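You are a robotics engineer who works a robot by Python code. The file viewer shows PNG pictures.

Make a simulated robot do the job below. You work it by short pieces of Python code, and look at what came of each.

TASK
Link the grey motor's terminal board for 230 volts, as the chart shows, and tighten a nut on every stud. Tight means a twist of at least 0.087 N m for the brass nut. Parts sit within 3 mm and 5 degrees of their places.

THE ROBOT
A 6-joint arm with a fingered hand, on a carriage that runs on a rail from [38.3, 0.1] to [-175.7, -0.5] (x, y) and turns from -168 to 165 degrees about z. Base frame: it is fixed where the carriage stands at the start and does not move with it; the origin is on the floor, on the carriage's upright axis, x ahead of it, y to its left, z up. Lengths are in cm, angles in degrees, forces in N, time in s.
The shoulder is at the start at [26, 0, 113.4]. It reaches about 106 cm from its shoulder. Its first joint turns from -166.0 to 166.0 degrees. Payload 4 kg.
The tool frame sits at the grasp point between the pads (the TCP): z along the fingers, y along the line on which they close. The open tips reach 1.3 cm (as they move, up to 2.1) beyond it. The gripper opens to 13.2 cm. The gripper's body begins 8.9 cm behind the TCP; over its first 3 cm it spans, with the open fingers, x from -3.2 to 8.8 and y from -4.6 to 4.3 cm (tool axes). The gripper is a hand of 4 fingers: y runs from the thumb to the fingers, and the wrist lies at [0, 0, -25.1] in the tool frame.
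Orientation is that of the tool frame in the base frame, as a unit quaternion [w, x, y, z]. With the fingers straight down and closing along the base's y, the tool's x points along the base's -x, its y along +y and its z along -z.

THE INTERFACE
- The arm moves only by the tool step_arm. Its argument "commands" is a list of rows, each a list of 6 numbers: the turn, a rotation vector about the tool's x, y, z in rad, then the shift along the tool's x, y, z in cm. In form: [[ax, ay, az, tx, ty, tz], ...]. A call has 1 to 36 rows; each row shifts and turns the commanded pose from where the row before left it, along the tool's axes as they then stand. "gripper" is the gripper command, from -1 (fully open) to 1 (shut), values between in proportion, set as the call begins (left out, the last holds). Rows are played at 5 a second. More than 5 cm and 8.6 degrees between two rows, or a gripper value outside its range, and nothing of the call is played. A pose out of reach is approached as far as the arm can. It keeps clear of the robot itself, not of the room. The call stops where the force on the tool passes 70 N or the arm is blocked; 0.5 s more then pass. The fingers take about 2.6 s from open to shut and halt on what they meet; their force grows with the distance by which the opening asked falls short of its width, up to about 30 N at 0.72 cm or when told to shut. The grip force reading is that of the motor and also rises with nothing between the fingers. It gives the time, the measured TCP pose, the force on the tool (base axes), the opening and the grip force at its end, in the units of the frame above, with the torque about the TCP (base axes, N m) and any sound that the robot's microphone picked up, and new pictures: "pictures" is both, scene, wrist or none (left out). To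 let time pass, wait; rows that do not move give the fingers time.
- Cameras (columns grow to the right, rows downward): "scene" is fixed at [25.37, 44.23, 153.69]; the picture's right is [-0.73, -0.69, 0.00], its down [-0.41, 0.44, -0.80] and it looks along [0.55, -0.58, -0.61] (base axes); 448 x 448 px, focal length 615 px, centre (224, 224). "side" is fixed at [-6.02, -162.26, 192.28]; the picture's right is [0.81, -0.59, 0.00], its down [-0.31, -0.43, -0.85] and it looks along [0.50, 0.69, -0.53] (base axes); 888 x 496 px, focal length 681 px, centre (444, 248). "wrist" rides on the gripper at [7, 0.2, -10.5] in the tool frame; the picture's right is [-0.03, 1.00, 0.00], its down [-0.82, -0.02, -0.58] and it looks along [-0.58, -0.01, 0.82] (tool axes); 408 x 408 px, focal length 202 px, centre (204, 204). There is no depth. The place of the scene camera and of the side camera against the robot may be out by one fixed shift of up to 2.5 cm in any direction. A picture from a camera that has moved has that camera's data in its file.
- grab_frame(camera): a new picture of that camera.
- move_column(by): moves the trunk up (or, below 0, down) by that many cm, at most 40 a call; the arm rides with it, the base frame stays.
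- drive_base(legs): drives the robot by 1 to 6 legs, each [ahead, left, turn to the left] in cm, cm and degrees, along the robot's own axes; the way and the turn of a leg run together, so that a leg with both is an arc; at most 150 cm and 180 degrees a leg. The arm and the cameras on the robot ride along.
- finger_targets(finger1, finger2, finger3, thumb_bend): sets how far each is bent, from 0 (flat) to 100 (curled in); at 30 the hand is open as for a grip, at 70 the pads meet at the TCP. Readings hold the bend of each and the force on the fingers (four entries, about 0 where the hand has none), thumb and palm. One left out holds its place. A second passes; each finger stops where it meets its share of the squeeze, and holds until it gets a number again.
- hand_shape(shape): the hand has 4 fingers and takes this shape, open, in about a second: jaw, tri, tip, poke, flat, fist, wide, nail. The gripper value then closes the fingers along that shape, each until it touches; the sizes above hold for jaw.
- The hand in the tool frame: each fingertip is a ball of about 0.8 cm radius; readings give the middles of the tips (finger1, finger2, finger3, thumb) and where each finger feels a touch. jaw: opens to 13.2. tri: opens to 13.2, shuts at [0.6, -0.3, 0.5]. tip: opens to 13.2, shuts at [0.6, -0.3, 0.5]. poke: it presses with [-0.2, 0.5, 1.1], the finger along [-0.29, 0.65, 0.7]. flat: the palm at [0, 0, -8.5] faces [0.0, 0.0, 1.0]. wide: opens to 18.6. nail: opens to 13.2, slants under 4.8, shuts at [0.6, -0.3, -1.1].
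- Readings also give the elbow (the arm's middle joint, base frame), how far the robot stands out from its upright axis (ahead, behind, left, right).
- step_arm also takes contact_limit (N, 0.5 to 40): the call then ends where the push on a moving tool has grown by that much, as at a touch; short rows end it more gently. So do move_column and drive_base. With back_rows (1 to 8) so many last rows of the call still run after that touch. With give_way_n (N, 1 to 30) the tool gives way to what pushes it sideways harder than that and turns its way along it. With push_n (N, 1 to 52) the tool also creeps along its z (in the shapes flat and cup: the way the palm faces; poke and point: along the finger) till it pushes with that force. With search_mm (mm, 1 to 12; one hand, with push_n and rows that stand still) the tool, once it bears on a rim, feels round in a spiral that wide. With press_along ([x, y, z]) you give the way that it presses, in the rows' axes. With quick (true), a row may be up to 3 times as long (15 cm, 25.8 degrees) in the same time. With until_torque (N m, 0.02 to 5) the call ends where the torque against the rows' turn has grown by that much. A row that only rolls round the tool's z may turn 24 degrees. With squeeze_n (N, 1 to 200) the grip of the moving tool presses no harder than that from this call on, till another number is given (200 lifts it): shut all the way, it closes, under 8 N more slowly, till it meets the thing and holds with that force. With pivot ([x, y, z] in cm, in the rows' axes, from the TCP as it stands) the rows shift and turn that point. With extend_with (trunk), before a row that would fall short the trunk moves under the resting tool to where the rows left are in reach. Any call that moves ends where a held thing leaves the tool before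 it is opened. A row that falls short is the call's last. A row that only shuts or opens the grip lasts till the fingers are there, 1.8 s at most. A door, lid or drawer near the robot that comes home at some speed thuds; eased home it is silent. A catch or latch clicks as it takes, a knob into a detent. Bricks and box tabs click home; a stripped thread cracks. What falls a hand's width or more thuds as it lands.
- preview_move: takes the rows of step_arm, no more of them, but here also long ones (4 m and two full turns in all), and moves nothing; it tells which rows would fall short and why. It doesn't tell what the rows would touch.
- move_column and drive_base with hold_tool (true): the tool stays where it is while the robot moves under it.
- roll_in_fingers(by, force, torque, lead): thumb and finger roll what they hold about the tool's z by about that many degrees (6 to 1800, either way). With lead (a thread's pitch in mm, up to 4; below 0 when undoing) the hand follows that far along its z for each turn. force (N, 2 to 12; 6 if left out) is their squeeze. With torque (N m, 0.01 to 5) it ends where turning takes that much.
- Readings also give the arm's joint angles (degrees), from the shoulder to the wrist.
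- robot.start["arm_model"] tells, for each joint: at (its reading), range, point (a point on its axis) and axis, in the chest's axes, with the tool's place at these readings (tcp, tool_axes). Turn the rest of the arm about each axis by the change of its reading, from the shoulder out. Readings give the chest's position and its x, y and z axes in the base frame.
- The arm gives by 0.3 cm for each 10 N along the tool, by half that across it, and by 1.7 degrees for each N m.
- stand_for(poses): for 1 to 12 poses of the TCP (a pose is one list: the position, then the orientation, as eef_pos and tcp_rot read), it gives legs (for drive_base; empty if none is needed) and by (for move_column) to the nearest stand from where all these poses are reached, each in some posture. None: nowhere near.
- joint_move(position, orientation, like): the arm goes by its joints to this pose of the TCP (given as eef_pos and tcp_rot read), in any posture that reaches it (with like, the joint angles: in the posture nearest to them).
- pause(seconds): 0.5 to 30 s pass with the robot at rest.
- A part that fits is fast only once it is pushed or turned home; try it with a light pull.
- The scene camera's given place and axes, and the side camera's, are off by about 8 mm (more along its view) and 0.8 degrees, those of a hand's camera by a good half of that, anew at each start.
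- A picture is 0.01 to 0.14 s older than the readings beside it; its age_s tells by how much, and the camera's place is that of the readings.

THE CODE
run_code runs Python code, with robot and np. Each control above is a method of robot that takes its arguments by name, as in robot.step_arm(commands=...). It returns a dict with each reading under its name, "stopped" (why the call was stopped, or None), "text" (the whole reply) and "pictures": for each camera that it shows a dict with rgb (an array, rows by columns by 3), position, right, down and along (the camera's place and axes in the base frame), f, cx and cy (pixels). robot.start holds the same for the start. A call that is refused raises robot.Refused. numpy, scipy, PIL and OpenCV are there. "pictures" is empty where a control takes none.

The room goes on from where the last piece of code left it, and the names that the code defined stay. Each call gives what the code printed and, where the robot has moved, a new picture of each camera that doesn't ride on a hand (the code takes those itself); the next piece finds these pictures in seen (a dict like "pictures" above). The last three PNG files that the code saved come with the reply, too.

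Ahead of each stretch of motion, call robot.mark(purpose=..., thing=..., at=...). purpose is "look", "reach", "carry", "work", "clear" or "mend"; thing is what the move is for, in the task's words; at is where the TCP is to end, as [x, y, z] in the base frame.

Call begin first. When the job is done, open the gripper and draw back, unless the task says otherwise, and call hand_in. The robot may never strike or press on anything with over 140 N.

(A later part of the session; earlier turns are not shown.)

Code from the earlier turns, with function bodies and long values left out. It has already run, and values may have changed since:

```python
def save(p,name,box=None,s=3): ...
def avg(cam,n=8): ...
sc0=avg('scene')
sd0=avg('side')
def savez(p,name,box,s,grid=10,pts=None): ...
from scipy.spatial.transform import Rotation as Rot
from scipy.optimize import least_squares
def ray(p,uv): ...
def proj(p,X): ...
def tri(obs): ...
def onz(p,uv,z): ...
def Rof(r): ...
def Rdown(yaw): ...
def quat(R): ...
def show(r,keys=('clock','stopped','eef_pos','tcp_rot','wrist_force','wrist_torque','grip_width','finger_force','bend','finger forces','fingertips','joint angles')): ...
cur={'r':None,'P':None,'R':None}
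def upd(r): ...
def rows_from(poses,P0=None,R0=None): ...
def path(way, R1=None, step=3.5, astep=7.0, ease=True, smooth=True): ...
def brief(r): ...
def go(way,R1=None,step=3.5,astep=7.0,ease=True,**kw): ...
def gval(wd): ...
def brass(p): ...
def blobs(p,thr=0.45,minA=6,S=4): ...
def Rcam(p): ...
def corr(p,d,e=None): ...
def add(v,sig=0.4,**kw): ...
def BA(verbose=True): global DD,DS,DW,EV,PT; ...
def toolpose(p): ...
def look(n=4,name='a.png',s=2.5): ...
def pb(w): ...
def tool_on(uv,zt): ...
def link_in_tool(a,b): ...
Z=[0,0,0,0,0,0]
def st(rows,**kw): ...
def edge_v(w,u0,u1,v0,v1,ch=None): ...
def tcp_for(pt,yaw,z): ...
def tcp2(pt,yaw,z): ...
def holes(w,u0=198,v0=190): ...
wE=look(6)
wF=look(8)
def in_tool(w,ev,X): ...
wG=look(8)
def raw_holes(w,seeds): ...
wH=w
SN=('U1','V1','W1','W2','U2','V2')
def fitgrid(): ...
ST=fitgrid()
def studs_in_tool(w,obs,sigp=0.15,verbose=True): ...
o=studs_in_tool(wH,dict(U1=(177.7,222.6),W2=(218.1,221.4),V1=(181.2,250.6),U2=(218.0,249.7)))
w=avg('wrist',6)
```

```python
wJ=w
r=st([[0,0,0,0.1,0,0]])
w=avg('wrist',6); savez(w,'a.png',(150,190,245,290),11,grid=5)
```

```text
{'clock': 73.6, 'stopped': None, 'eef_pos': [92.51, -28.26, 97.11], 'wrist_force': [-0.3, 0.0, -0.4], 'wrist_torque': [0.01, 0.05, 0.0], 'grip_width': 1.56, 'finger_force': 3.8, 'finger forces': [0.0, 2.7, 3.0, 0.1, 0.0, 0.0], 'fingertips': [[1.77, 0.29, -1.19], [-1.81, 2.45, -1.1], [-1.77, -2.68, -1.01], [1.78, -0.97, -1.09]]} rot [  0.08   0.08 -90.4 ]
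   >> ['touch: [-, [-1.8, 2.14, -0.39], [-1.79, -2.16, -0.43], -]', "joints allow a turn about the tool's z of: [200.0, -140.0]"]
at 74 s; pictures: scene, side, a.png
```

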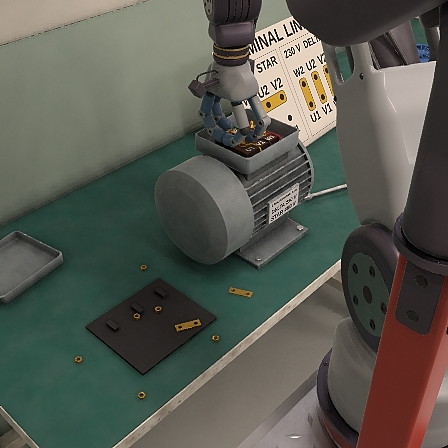

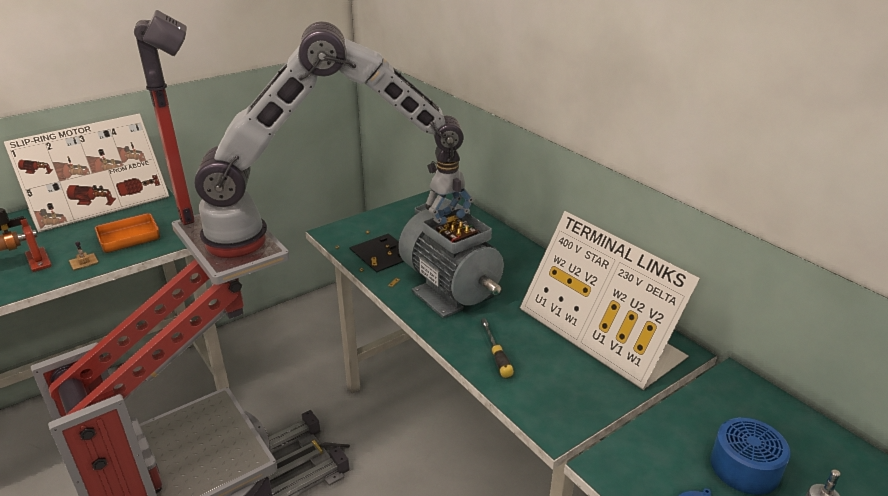

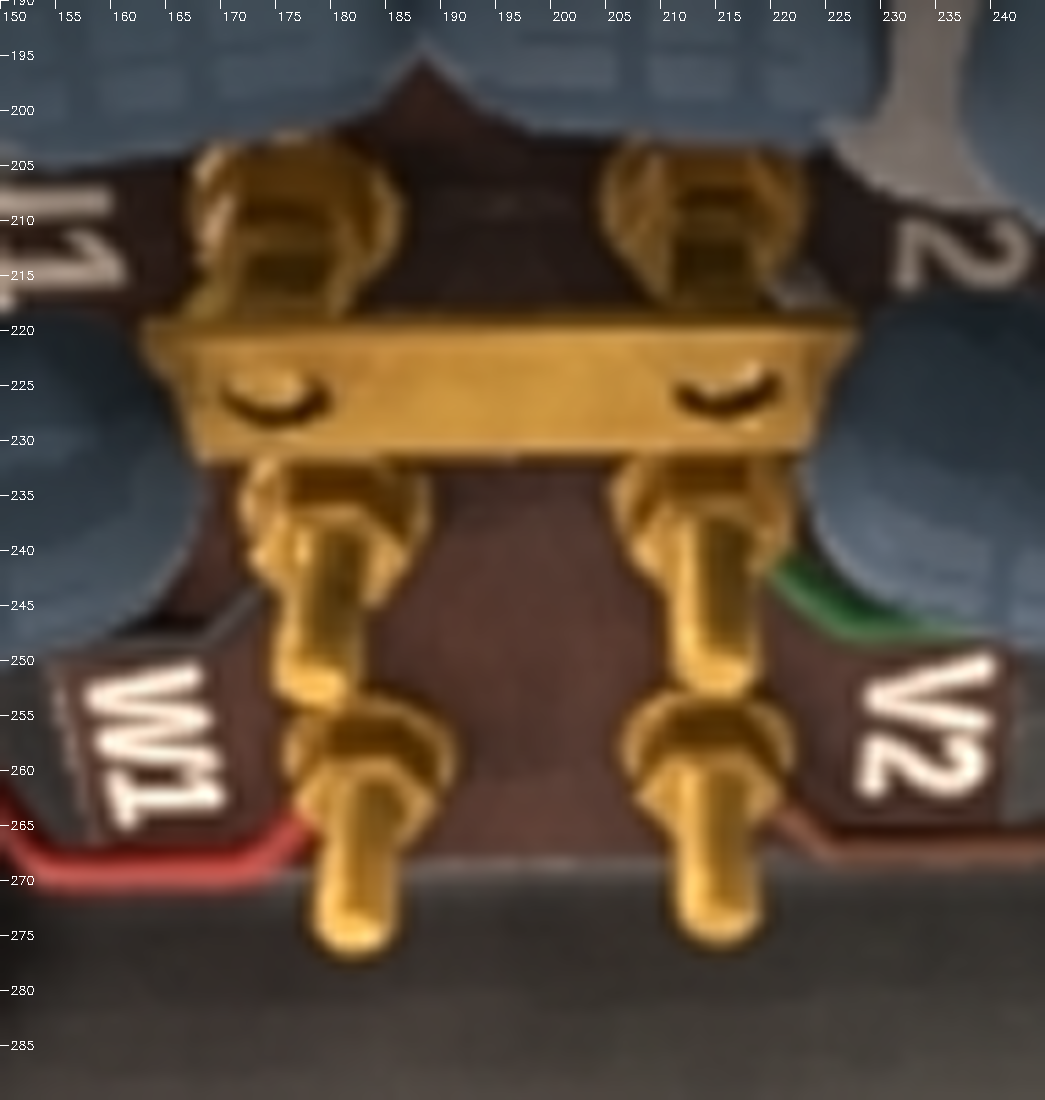

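```python
r=st([[0,0,0,0.04,-0.035,0.0]]+[[0,0,0,0,0,0.07]]*4+[[0,0,0,0,0,0.12]]*2,contact_limit=2.0)
w=avg('wrist',6); savez(w,'a.png',(150,190,245,290),11,grid=5)
```

```text
{'clock': 77.8, 'stopped': None, 'eef_pos': [92.47, -28.12, 96.62], 'wrist_force': [0.8, -0.3, 0.2], 'wrist_torque': [0.01, -0.01, 0.05], 'grip_width': 1.56, 'finger_force': 3.8, 'finger forces': [0.0, 2.7, 2.7, 0.0, 0.1, 0.0], 'fingertips': [[1.77, 0.29, -1.19], [-1.81, 2.45, -1.1], [-1.77, -2.68, -1.01], [1.78, -0.97, -1.09]]} rot [  0.08   0.08 -90.4 ]
   >> ['touch: [-, [-2.03, 2.08, -0.32], [-1.6, -2.2, -0.38], -]', "joints allow a turn about the tool's z of: [200.0, -140.0]"]
at 78 s; pictures: scene, side, a.png
```

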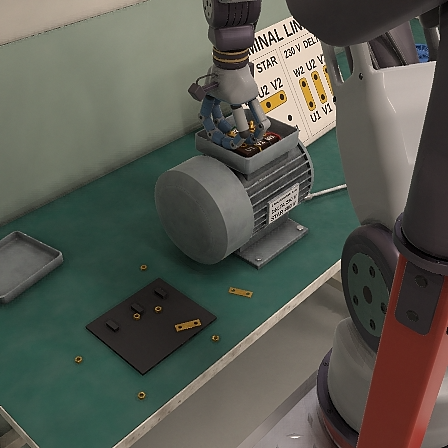

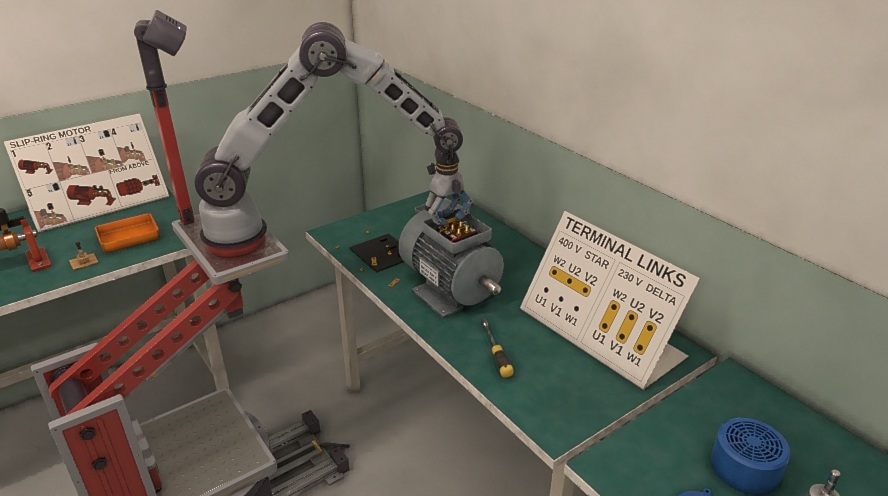

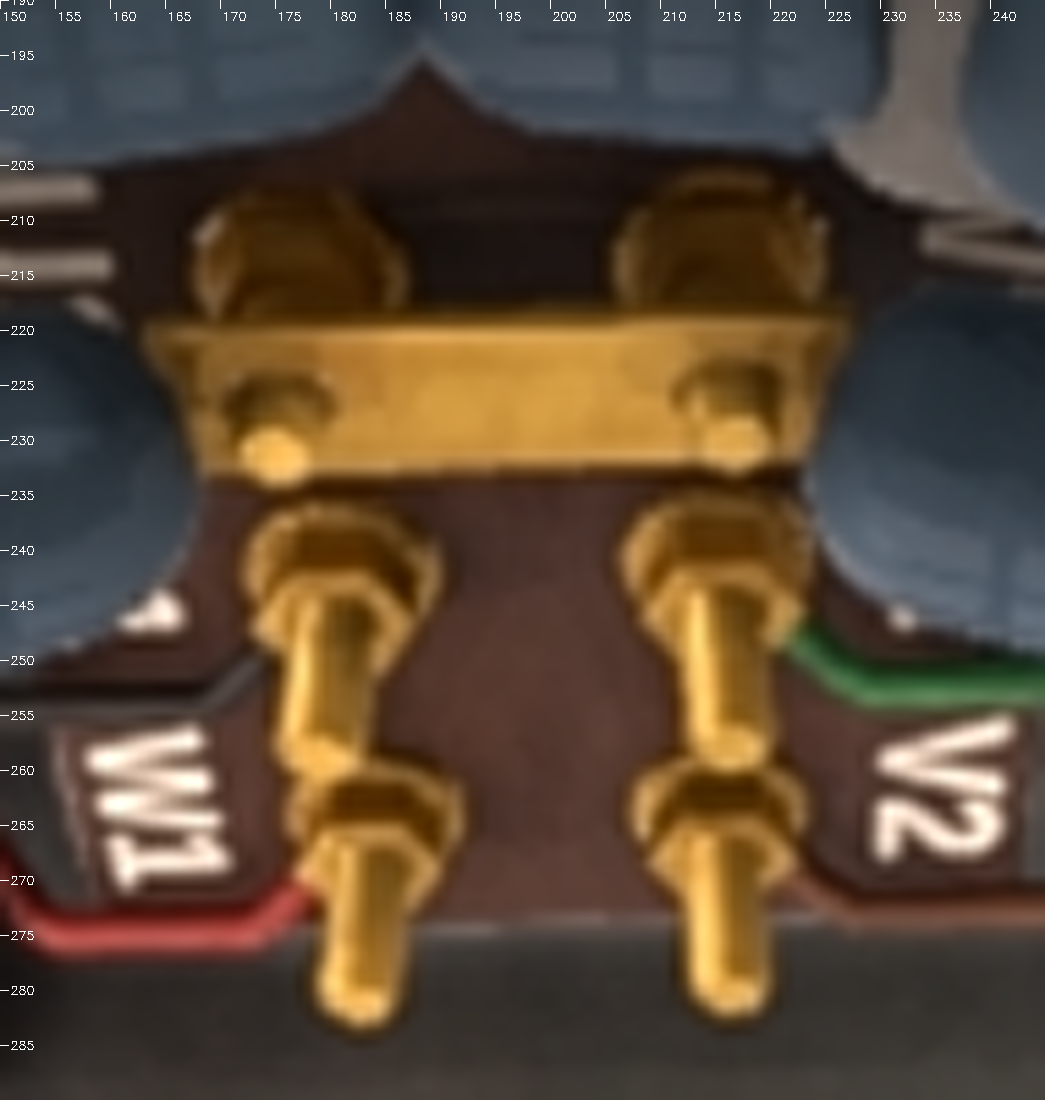

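```python
wK=w
robot.mark(purpose='clear',thing='link',at=[92.4,-28.1,99.5])
r=st([Z],gripper=gval(4.7))
w=avg('wrist',4); savez(w,'a.png',(150,190,245,290),11,grid=5); wL=w
r=st([[0,0,0,0,0,-1.2],[0,0,0,0,0,-1.8]])
w=avg('wrist',6); savez(w,'b.png',(140,160,255,275),9,grid=5); wM=w
```

```text
{'clock': 79.3, 'stopped': None, 'eef_pos': [92.47, -28.13, 96.63], 'wrist_force': [0.1, 0.3, -0.6], 'wrist_torque': [0.01, 0.03, 0.01], 'grip_width': 4.8, 'finger_force': 0.1, 'finger forces': [0.1, 0.0, 0.1, 0.0, 0.0, 0.0], 'fingertips': [[1.8, 3.15, -1.06], [-1.79, 3.08, -1.13], [-1.75, -3.11, -1.11], [1.85, -3.23, -1.0]]} rot [  0.08   0.08 -90.4 ]
   >> ['mean force: [0.0, 0.03, -0.01]', "joints allow a turn about the tool's z of: [200.0, -140.0]"]
{'clock': 80.1, 'stopped': None, 'eef_pos': [92.33, -28.13, 99.64], 'wrist_force': [-0.9, -0.8, 0.8], 'wrist_torque': [0.01, 0.0, 0.02], 'grip_width': 4.8, 'finger_force': 0.1, 'finger forces': [0.0, 0.0, 0.0, 0.0, 0.0, 0.0], 'fingertips': [[1.8, 3.15, -1.06], [-1.79, 3.08, -1.13], [-1.75, -3.11, -1.11], [1.83, -3.2, -1.1]]} rot [  0.08   0.08 -90.4 ]
   >> ["joints allow a turn about the tool's z of: [200.0, -140.0]"]
at 80 s; pictures: scene, side, a.png, b.png
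```

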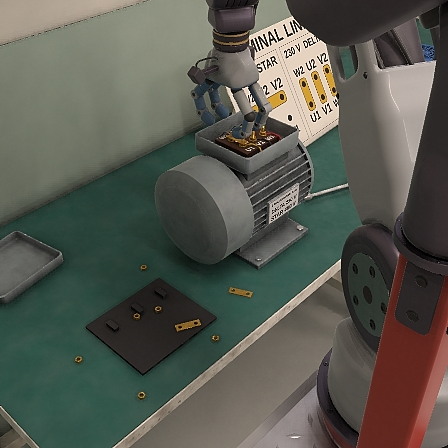

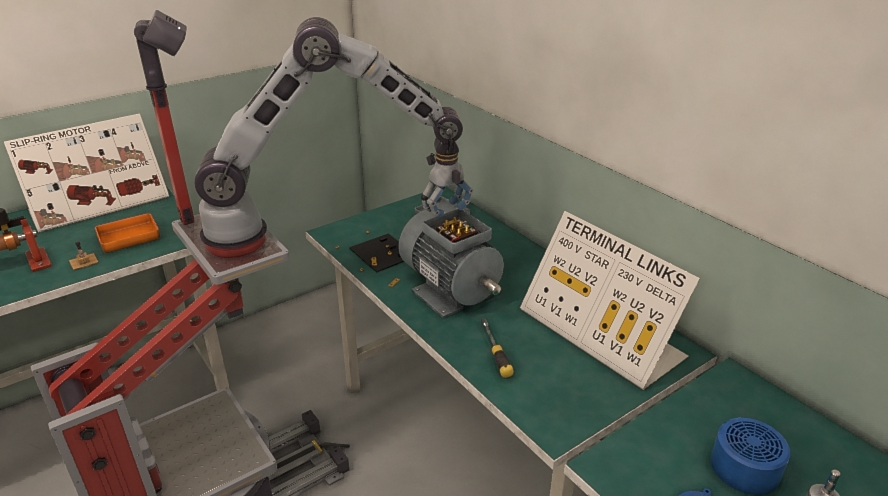

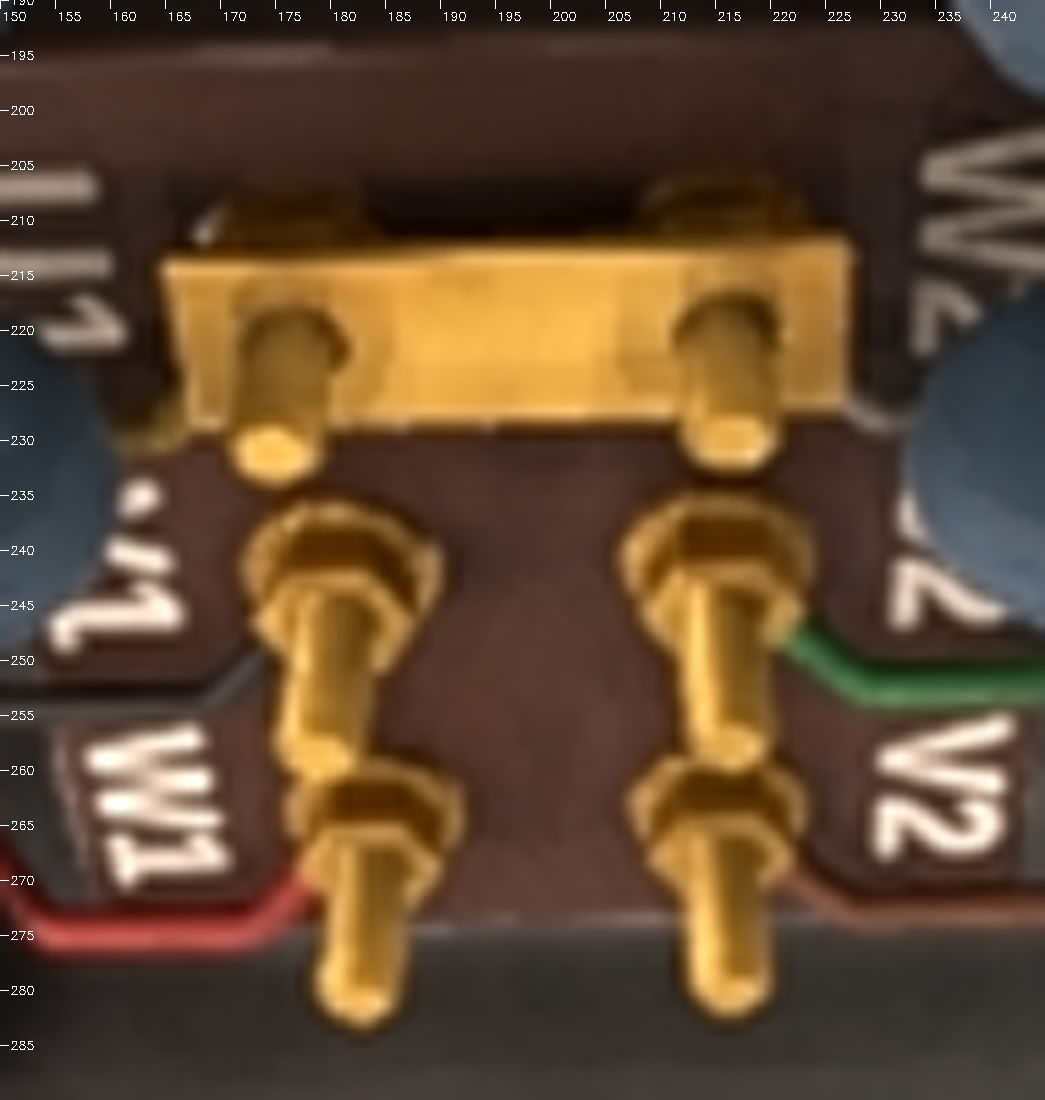

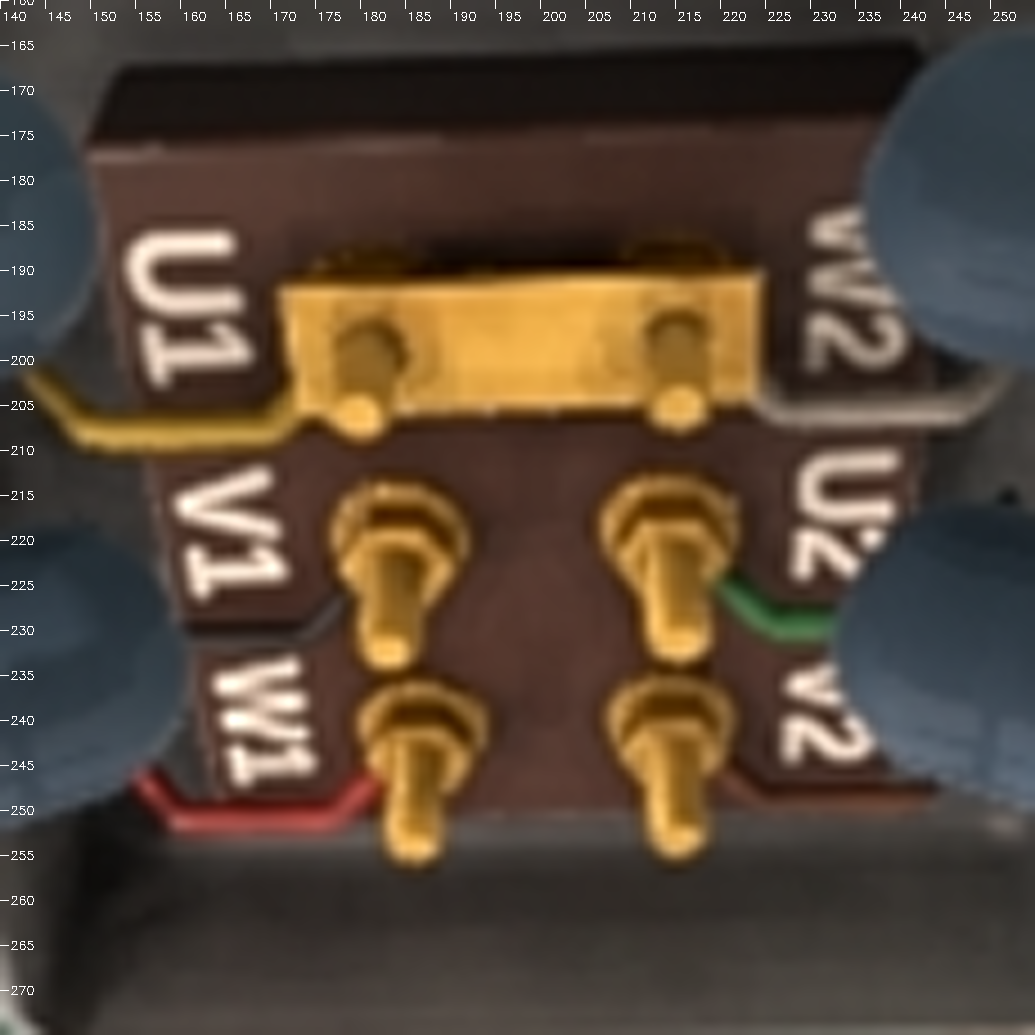

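```python
csc=corr(sc0,DS); csd=corr(sd0,DD)
cF=corr(wF,DW,EV['wF']); cE=corr(wE,DW,EV['wE']); cG=corr(wG,DW,EV['wG'])
# fan cover: tangent rays in wF / wE (camera nearly over the axis)
def xz_line(c,uv):
    o,d=ray(c,uv); n=np.array([d[2],-d[0]]); n/=np.linalg.norm(n); return n,n@o[[0,2]]
L=[xz_line(cF,(100.5,81)),xz_line(cF,(292.5,75)),xz_line(cF,(120,152)),xz_line(cF,(278.5,148)),xz_line(cE,(131.7,164)),xz_line(cE,(269,158)),xz_line(csc,(225,260.5)),xz_line(csc,(185,159.5)),xz_line(csd,(425,209.5))]
s=least_squares(lambda x:[abs(n@x[:2]-b)-x[2] for n,b in L[:6]],[92,84,9]); print('cover circle',s.x,s.fun.round(2))
cx_,cz_,cr_=s.x
for c,uv in ((cF,(196,83.5)),(cF,(196,55.5)),(cE,(200,129.6)),(cG,(190,119))):
    print([onz(c,uv,z).round(2) for z in (cz_+cr_,cz_-cr_+1.5)])
for k,(a,b) in dict(L1=((233.41,290.68),(247.75,294.0)),L2=((180.35,327.3),(195.66,323.16))).items():
    A=onz(csc,a,PT[k][2]);B=onz(csc,b,PT[k][2]); print(k,(A+B)/2,np.linalg.norm(A-B),np.degrees(np.arctan2((A-B)[1],(A-B)[0])))
c=PT['L2'][:2]+[0.1,0]; yaw=62.0
robot.mark(purpose='reach',thing='link',at=list(tcp_for(c,yaw,74.35)))
r=go([[90,-20,102],[84,-4,98],tcp_for(c,yaw,82),tcp_for(c,yaw,76.0)],Rdown(yaw),step=3.5,astep=8.0,gripper=gval(2.4))
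w=look(4); h=holes(w); A,B=link_in_tool(*h); print(h,A,B,(A+B)/2,np.degrees(np.arctan2(*(A-B)[[1,0]])))
```

```text
cover circle [92.17  86.897  8.783] [-0.02  0.01  0.01 -0.    0.01 -0.01]
[array([ 92.34, -17.38,  95.68]), array([ 91.82, -18.67,  79.61])]
[array([ 92.42, -15.97,  95.68]), array([ 91.98, -15.71,  79.61])]
[array([ 92.51, -11.18,  95.68]), array([ 92.06, -15.48,  79.61])]
[array([ 92.03, -24.1 ,  95.68]), array([ 90.9 , -27.66,  79.61])]
L1 [ 80.11  -18.101  74.005] 2.7449344782221776 24.180527886374417
L2 [80.849 -5.436 74.676] 2.7399060962848067 63.27287650662724
{'clock': 85.5, 'stopped': None, 'eef_pos': [81.81, -3.93, 75.81], 'wrist_force': [-0.6, -0.3, 0.4], 'wrist_torque': [0.01, -0.02, -0.01], 'grip_width': 2.29, 'finger_force': 0.0, 'finger forces': [0.0, 0.0, 0.0, 0.1, 0.1, 0.0], 'fingertips': [[1.82, 1.89, -1.07], [-1.81, 2.02, -1.15], [-1.76, -1.98, -1.06], [1.82, -1.96, -1.09]]} rot [-0.08  0.31 61.85]
   >> ["joints allow a turn about the tool's z of: [330.0, -30.0]"]
cam-derived TCP [81.845 -3.947 75.729] [-0.11  0.26 61.64]
[(196.98, 148.99), (199.26, 188.94)] [2.937 0.194 1.182] [0.137 0.215 1.182] [1.537 0.205 1.182] -0.4323975235651979
at 86 s; pictures: scene, side, a.png
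```

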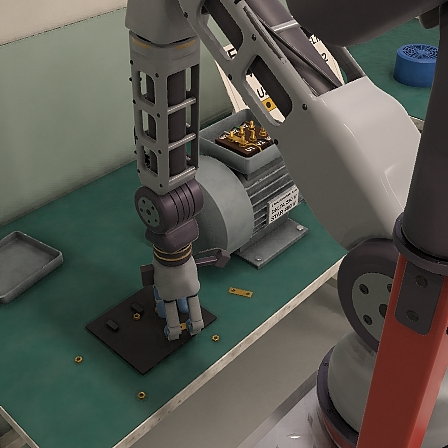

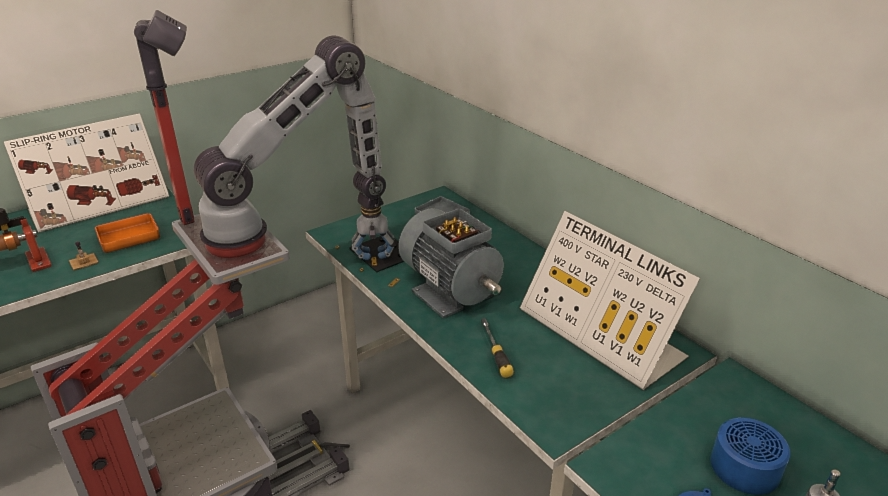

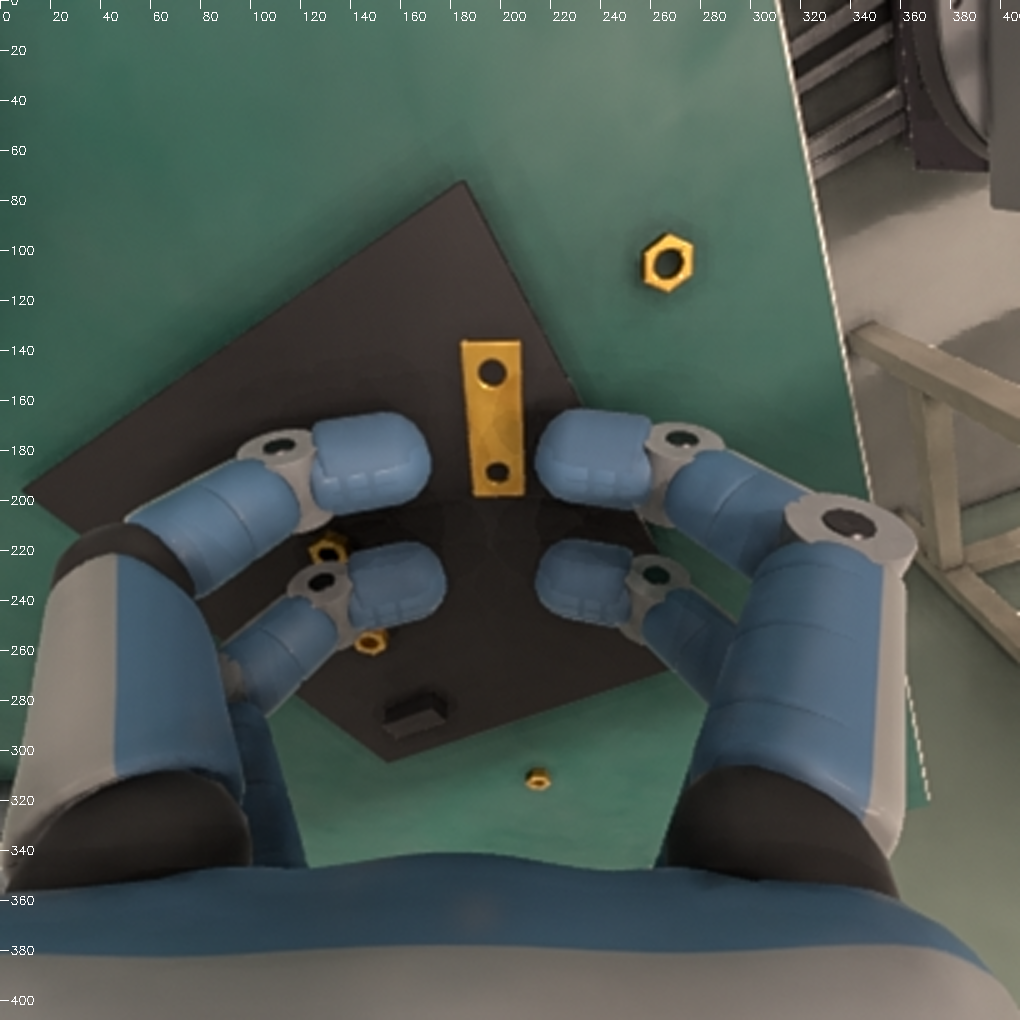

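```python
def press_and_shut(push=4,sq=4,idx=(0,4)):
    r=st([Z]*4,push_n=push)
    k=0
    while max(r['finger forces'])<0.6 and k<4: r=st([Z]*2,push_n=push); k+=1
    r=st([Z]*7,gripper=1,squeeze_n=sq,push_n=push)
    k=0
    while (r['finger_force']<0.7*sq or min(r['finger forces'][i] for i in idx)<0.6*sq) and k<3: r=st([Z]*3,push_n=3); k+=1
    return r
def approach(C,ang,dz,px=1.8,py=-0.05):
    # C: the part's middle in the tool frame, ang: its turn about tool z
    R=Rot.from_rotvec([0,0,ang]); t=np.array([C[0],C[1],0])-R.apply([px,py,0])
    t2=Rot.from_rotvec([0,0,ang*0.7]).inv().apply(t*0.2)
    return st([[0,0,ang*0.7,t[0]*.8,t[1]*.8,dz*.55],[0,0,ang*0.3,t2[0],t2[1],dz*.45]])
C=(A+B)/2; r=approach(C,np.arctan2(*(A-B)[[1,0]]),1.3)
r=press_and_shut()
w4=avg('wrist',3); savez(w4,'a.png',(140,120,250,260),7)
robot.mark(purpose='carry',thing='link',at=[93.9,-35.7,96.4])
if min(r['finger forces'][0],r['finger forces'][4])>2.4:
    r=st([[0,0,0,0,0,-0.5]]+[[0,0,0,0,0,-0.75]]*3)
    w5=avg('wrist',6); savez(w5,'b.png',(140,120,250,260),7); h=holes(w5); print(h,link_in_tool(*h),[tool_on(x,-0.27) for x in h])
```

```text
{'clock': 86.2, 'stopped': None, 'eef_pos': [81.81, -3.5, 74.54], 'wrist_force': [-0.2, 0.1, -0.8], 'wrist_torque': [-0.02, 0.0, 0.0], 'grip_width': 2.29, 'finger_force': 0.0, 'finger forces': [0.0, 0.0, 0.1, 0.0, 0.0, 0.0], 'fingertips': [[1.82, 1.89, -1.07], [-1.81, 2.02, -1.15], [-1.76, -1.98, -1.06], [1.82, -1.96, -1.09]]} rot [ 0.02  0.26 62.16]
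   >> ["joints allow a turn about the tool's z of: [350.0, -50.0]"]
{'clock': 87.5, 'stopped': None, 'eef_pos': [82.0, -3.61, 74.32], 'wrist_force': [-0.6, -0.1, 3.3], 'wrist_torque': [0.03, -0.04, -0.02], 'grip_width': 2.39, 'finger_force': 0.1, 'finger forces': [0.3, 1.1, 1.5, 0.0, 0.8, 0.0], 'fingertips': [[1.84, 2.05, -1.11], [-1.81, 2.02, -1.15], [-1.76, -1.98, -1.06], [1.82, -1.96, -1.09]]} rot [-0.24  0.28 62.16]
   >> ['mean force: [-0.1, -0.13, 1.97]', 'touch: [-, [-1.9, 1.79, -0.3], [-1.9, -1.78, -0.39], [1.85, -2.0, -0.31]]', "joints allow a turn about the tool's z of: [360.0, -70.0]"]
{'clock': 89.4, 'stopped': None, 'eef_pos': [81.91, -3.54, 74.36], 'wrist_force': [-1.4, -0.4, 2.6], 'wrist_torque': [-0.07, 0.05, 0.02], 'grip_width': 0.38, 'finger_force': 3.9, 'finger forces': [6.4, 0.0, 0.0, 0.1, 5.2, 0.0], 'fingertips': [[1.8, 1.12, -0.9], [-1.82, 0.69, -1.1], [-1.83, -0.61, -1.03], [1.77, -1.33, -0.96]]} rot [-0.08  0.31 62.26]
   >> ['mean force: [0.09, -0.23, 4.18]', 'touch: [[1.82, 0.67, -0.32], -, -, [1.86, -0.8, -0.33]]', "joints allow a turn about the tool's z of: [360.0, -70.0]"]
{'clock': 90.5, 'stopped': None, 'eef_pos': [81.68, -3.59, 76.95], 'wrist_force': [1.2, 0.4, 0.1], 'wrist_torque': [-0.02, 0.0, -0.01], 'grip_width': 0.39, 'finger_force': 3.4, 'finger forces': [4.7, 0.0, 0.1, 0.0, 4.5, 0.0], 'fingertips': [[1.84, 1.0, -0.99], [-1.82, 0.69, -1.1], [-1.83, -0.61, -1.03], [1.77, -1.33, -0.96]]} rot [-0.14  0.22 62.26]
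   >> ['touch: [[1.84, 0.63, -0.3], -, -, [1.81, -0.81, -0.29]]', "joints allow a turn about the tool's z of: [330.0, -20.0]"]
[(191.34, 153.2), (193.99, 196.99)] (array([ 3.247, -0.054, -0.27 ]), array([ 0.447, -0.071, -0.27 ])) [array([ 3.247, -0.054, -0.27 ]), array([ 0.447, -0.071, -0.27 ])]
at 91 s; pictures: scene, side, a.png, b.png
```

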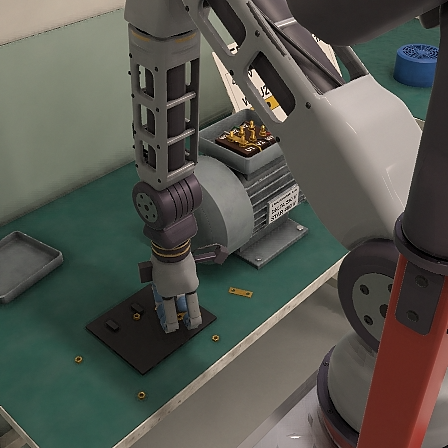

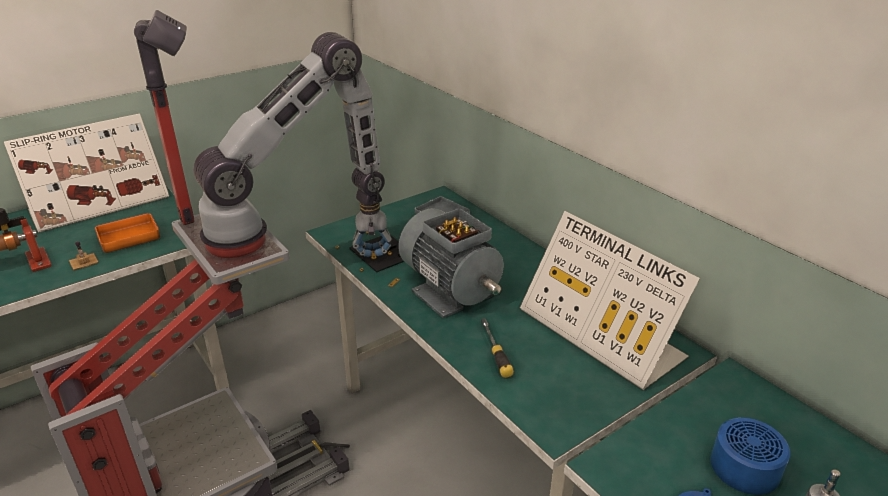

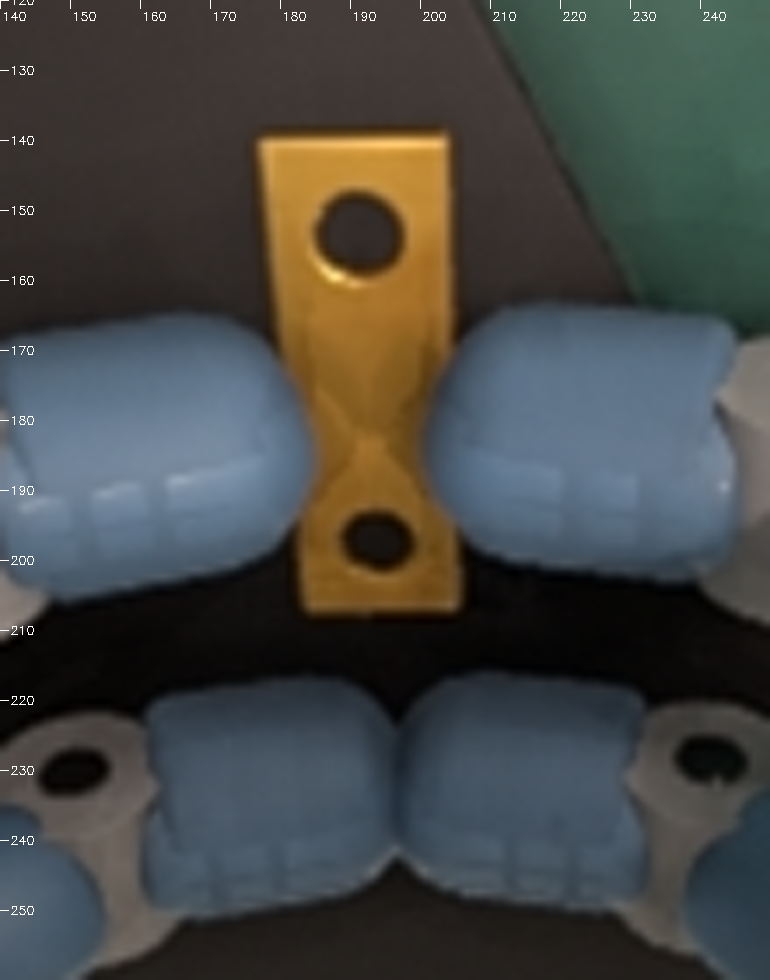

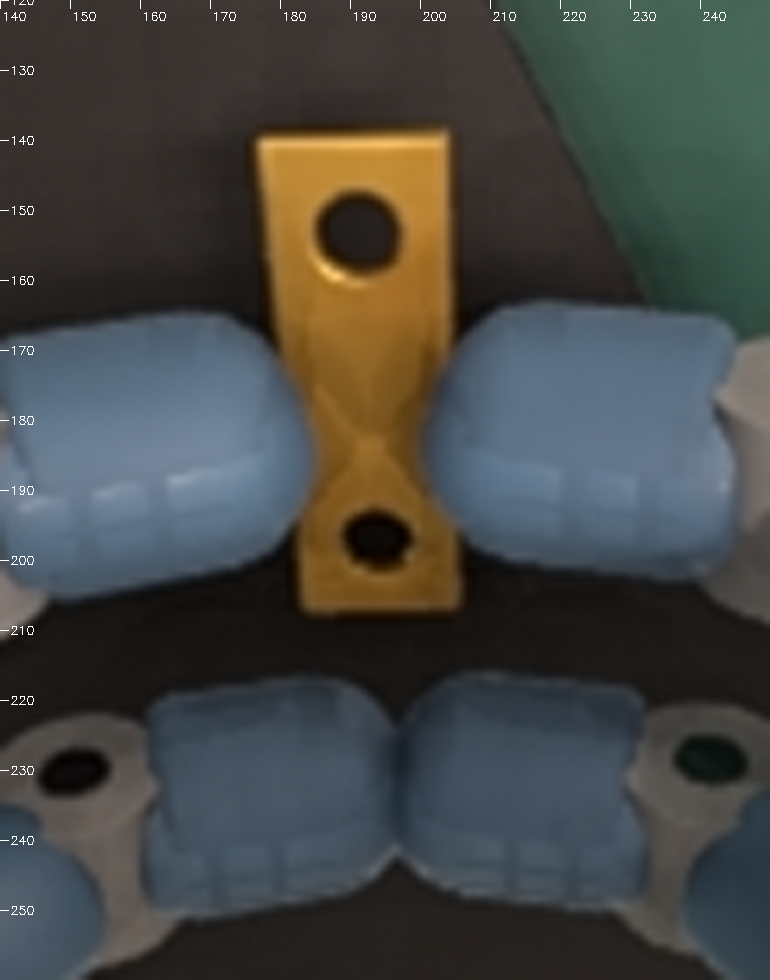

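```python
def spline(way,rad=6):
    pts=np.array([cur['P']]+[np.array(w,float) for w in way]); out=[pts[0]]
    for i in range(1,len(pts)-1):
        a,b,c=pts[i-1],pts[i],pts[i+1]; la,lc=np.linalg.norm(a-b),np.linalg.norm(c-b)
        d=min(la if i==1 else la/2,lc if i==len(pts)-2 else lc/2,rad)
        A=b+(a-b)*d/la;C=b+(c-b)*d/lc
        for t in np.linspace(0,1,16): out.append((1-t)**2*A+2*t*(1-t)*b+t*t*C)
    out.append(pts[-1]); return np.array(out)
def yaw_now(): return float((cur['R']*Rdown(0).inv()).as_euler('xyz',degrees=True)[2])
YAW={'y':yaw_now()}
def trap(way,yaw1,vmax,wmax=8.0,ramp=4,rad=6,rot=(0,1)):
    pts=spline(way,rad); s=np.r_[0,np.cumsum(np.linalg.norm(np.diff(pts,axis=0),axis=1))]
    y0=yaw_now(); y0+=360*np.round((YAW['y']-y0)/360)
    for n in range(1,200):
        v=np.array([min(1,(i+1)/ramp,(n-i)/ramp) for i in range(n)]); t=np.cumsum(v)/v.sum()
        u=np.clip((t-rot[0])/(rot[1]-rot[0]),0,1)
        if s[-1]/v.sum()*v.max()<=vmax and np.abs(np.diff(np.r_[0,u])*(y1:=yaw1-y0)).max()<=wmax: break
    R0=cur['R']; err=(Rdown(y0).inv()*R0).as_rotvec()
    return [(np.array([np.interp(a*s[-1],s,pts[:,j]) for j in range(3)]),Rdown(y0+(yaw1-y0)*b)*Rot.from_rotvec(err*(1-a))) for a,b in zip(t,u)]
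def fly(way,yaw1,vmax,wmax=8.0,ramp=4,rad=6,rot=(0,1),**kw):
    rows=rows_from(trap(way,yaw1,vmax,wmax,ramp,rad,rot)); print('rows',len(rows))
    k=int(np.ceil(len(rows)/36)); m=int(np.ceil(len(rows)/k))
    for i in range(k):
        r=upd(robot.step_arm(commands=rows[i*m:(i+1)*m],**kw))
        if r['stopped']: break
    y=yaw_now(); YAW['y']=y+360*np.round((yaw1-y)/360); brief(r); return r
robot.mark(purpose='carry',thing='link',at=[93.9,-32.9,96.4])
print(len(trap([[83,-7,100.5],[95.0,-32.9,100.0]],0,1.55,rad=9)))
r=fly([[83,-7,100.5],[95.0,-32.9,100.0]],0,1.55,rad=9)
w=look(6); savez(w,'b.png',(120,80,270,220),8,grid=5); wN=w
cN=corr(w,DW); print({k:proj(cN,ST[k]).round(1) for k in SN})
```

```text
35
rows 35
{'clock': 97.9, 'stopped': None, 'eef_pos': [95.11, -33.06, 99.85], 'wrist_force': [0.5, -0.1, -0.4], 'wrist_torque': [-0.01, 0.05, -0.01], 'grip_width': 0.39, 'finger_force': 3.9, 'finger forces': [4.3, 0.0, 0.0, 0.0, 4.3, 0.0], 'fingertips': [[1.84, 1.0, -0.99], [-1.82, 0.69, -1.1], [-1.83, -0.61, -1.03], [1.77, -1.33, -0.96]]} rot [ 0.11 -0.11  0.11]
   >> ['touch: [[1.73, 0.57, -0.25], -, -, [1.81, -0.75, -0.32]]', "joints allow a turn about the tool's z of: [290.0, -50.0]"]
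cam-derived TCP [ 95.161 -33.065  99.84 ] [ 0.2  -0.17 -0.02]
{'U1': array([240.5, 115.2]), 'V1': array([194.8, 116.3]), 'W1': array([149.2, 117.5]), 'W2': array([237.2, 158.4]), 'U2': array([196.8, 159.4]), 'V2': array([156.4, 160.3])}
at 98 s; pictures: scene, side, a.png, b.png
```

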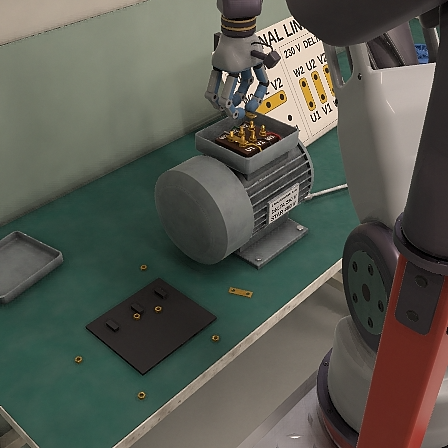

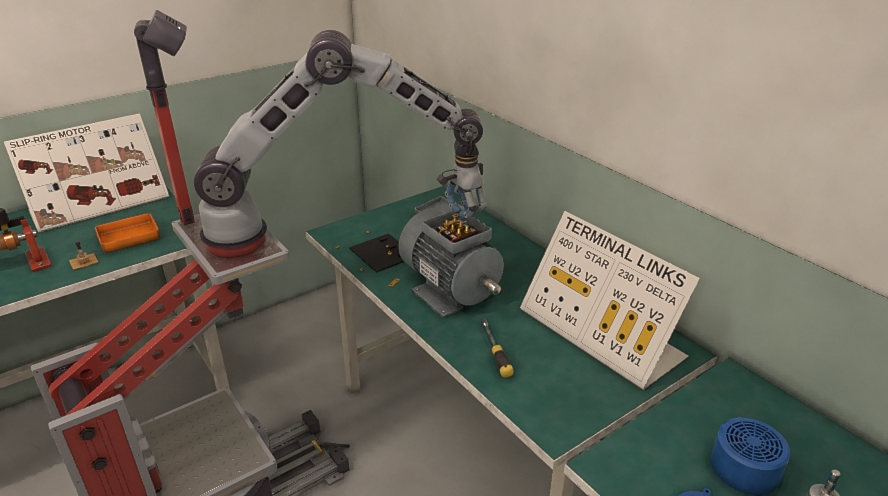

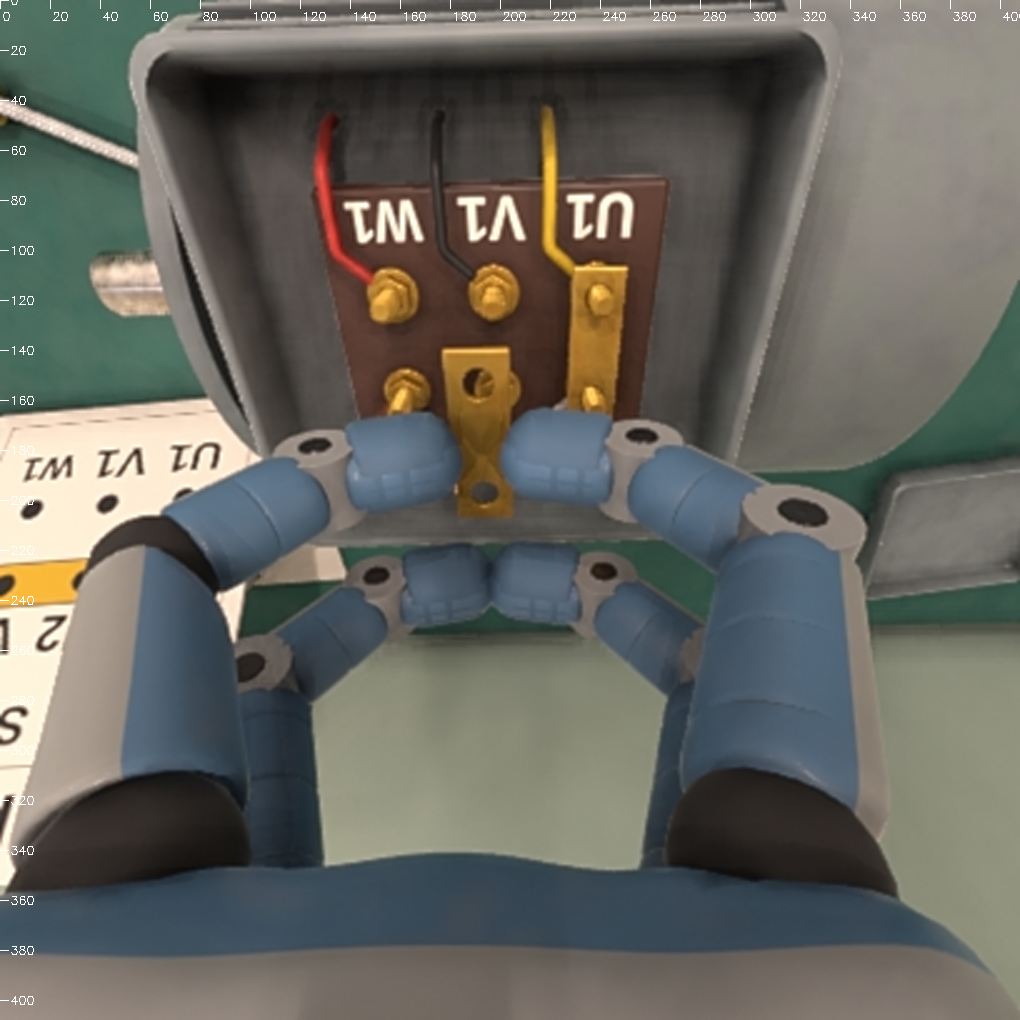

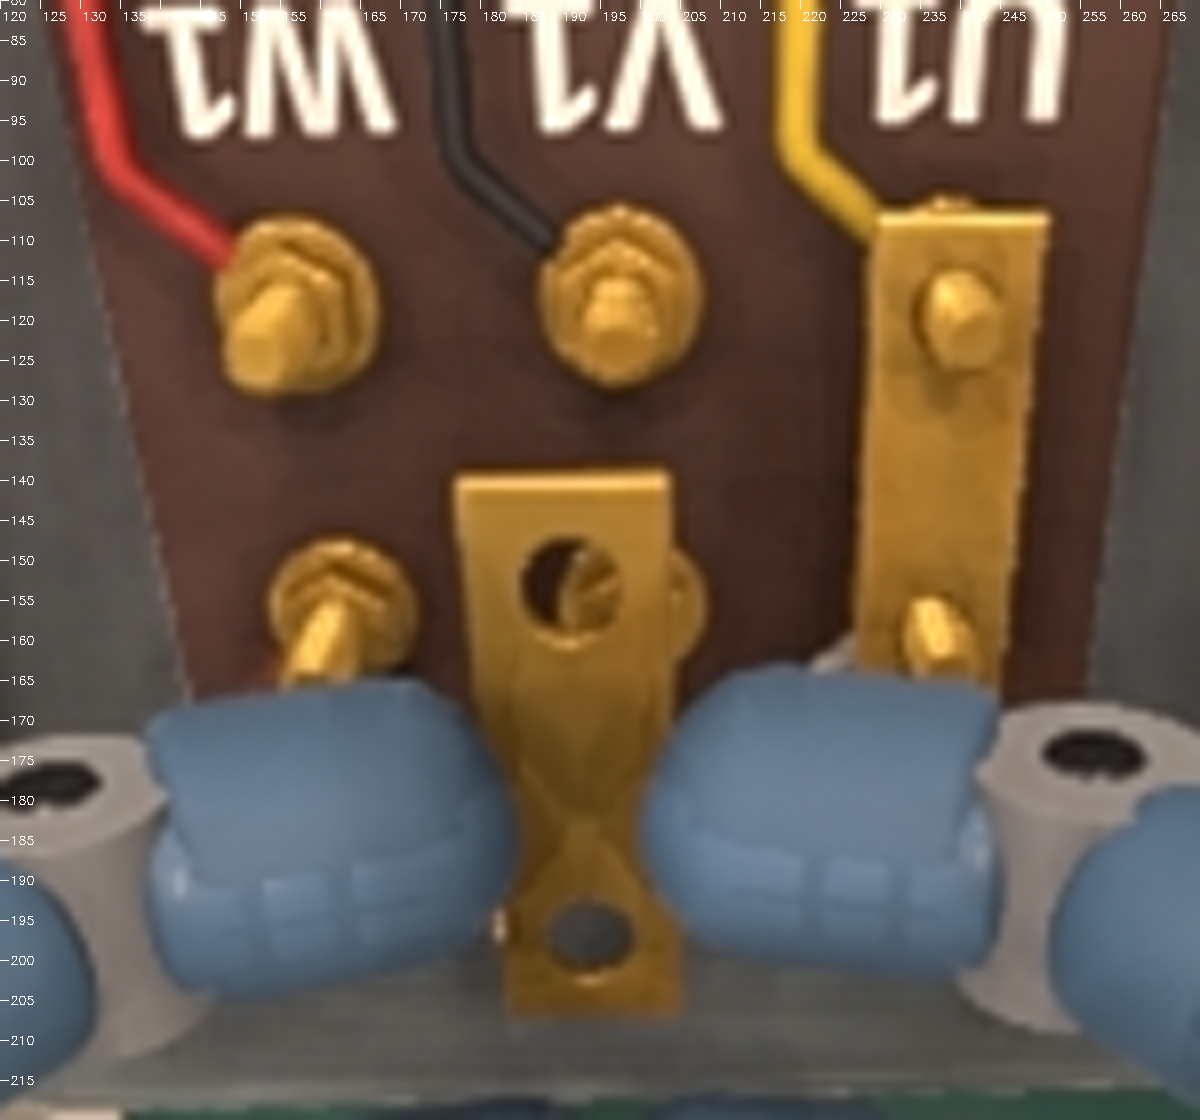

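```python
def enh(w,box,name,s=16,grid=5):
    a=np.asarray(w['rgb'],float).copy(); sub=a[box[1]:box[3],box[0]:box[2]]; g=sub.mean(-1); lo,hi=np.percentile(g,35),np.percentile(g,99.7)
    im=dict(w); im['rgb']=np.clip((a.mean(-1,keepdims=True)-lo)/(hi-lo)*255,0,255).repeat(3,-1); savez(im,name,box,s,grid)
wN=avg('wrist',12)
enh(wN,(140,100,215,135),'a.png'); enh(wN,(180,100,255,135),'b.png'); enh(wN,(145,135,255,170),'c.png',11)
```

```text
at 98 s; pictures: a.png, b.png, c.png
```

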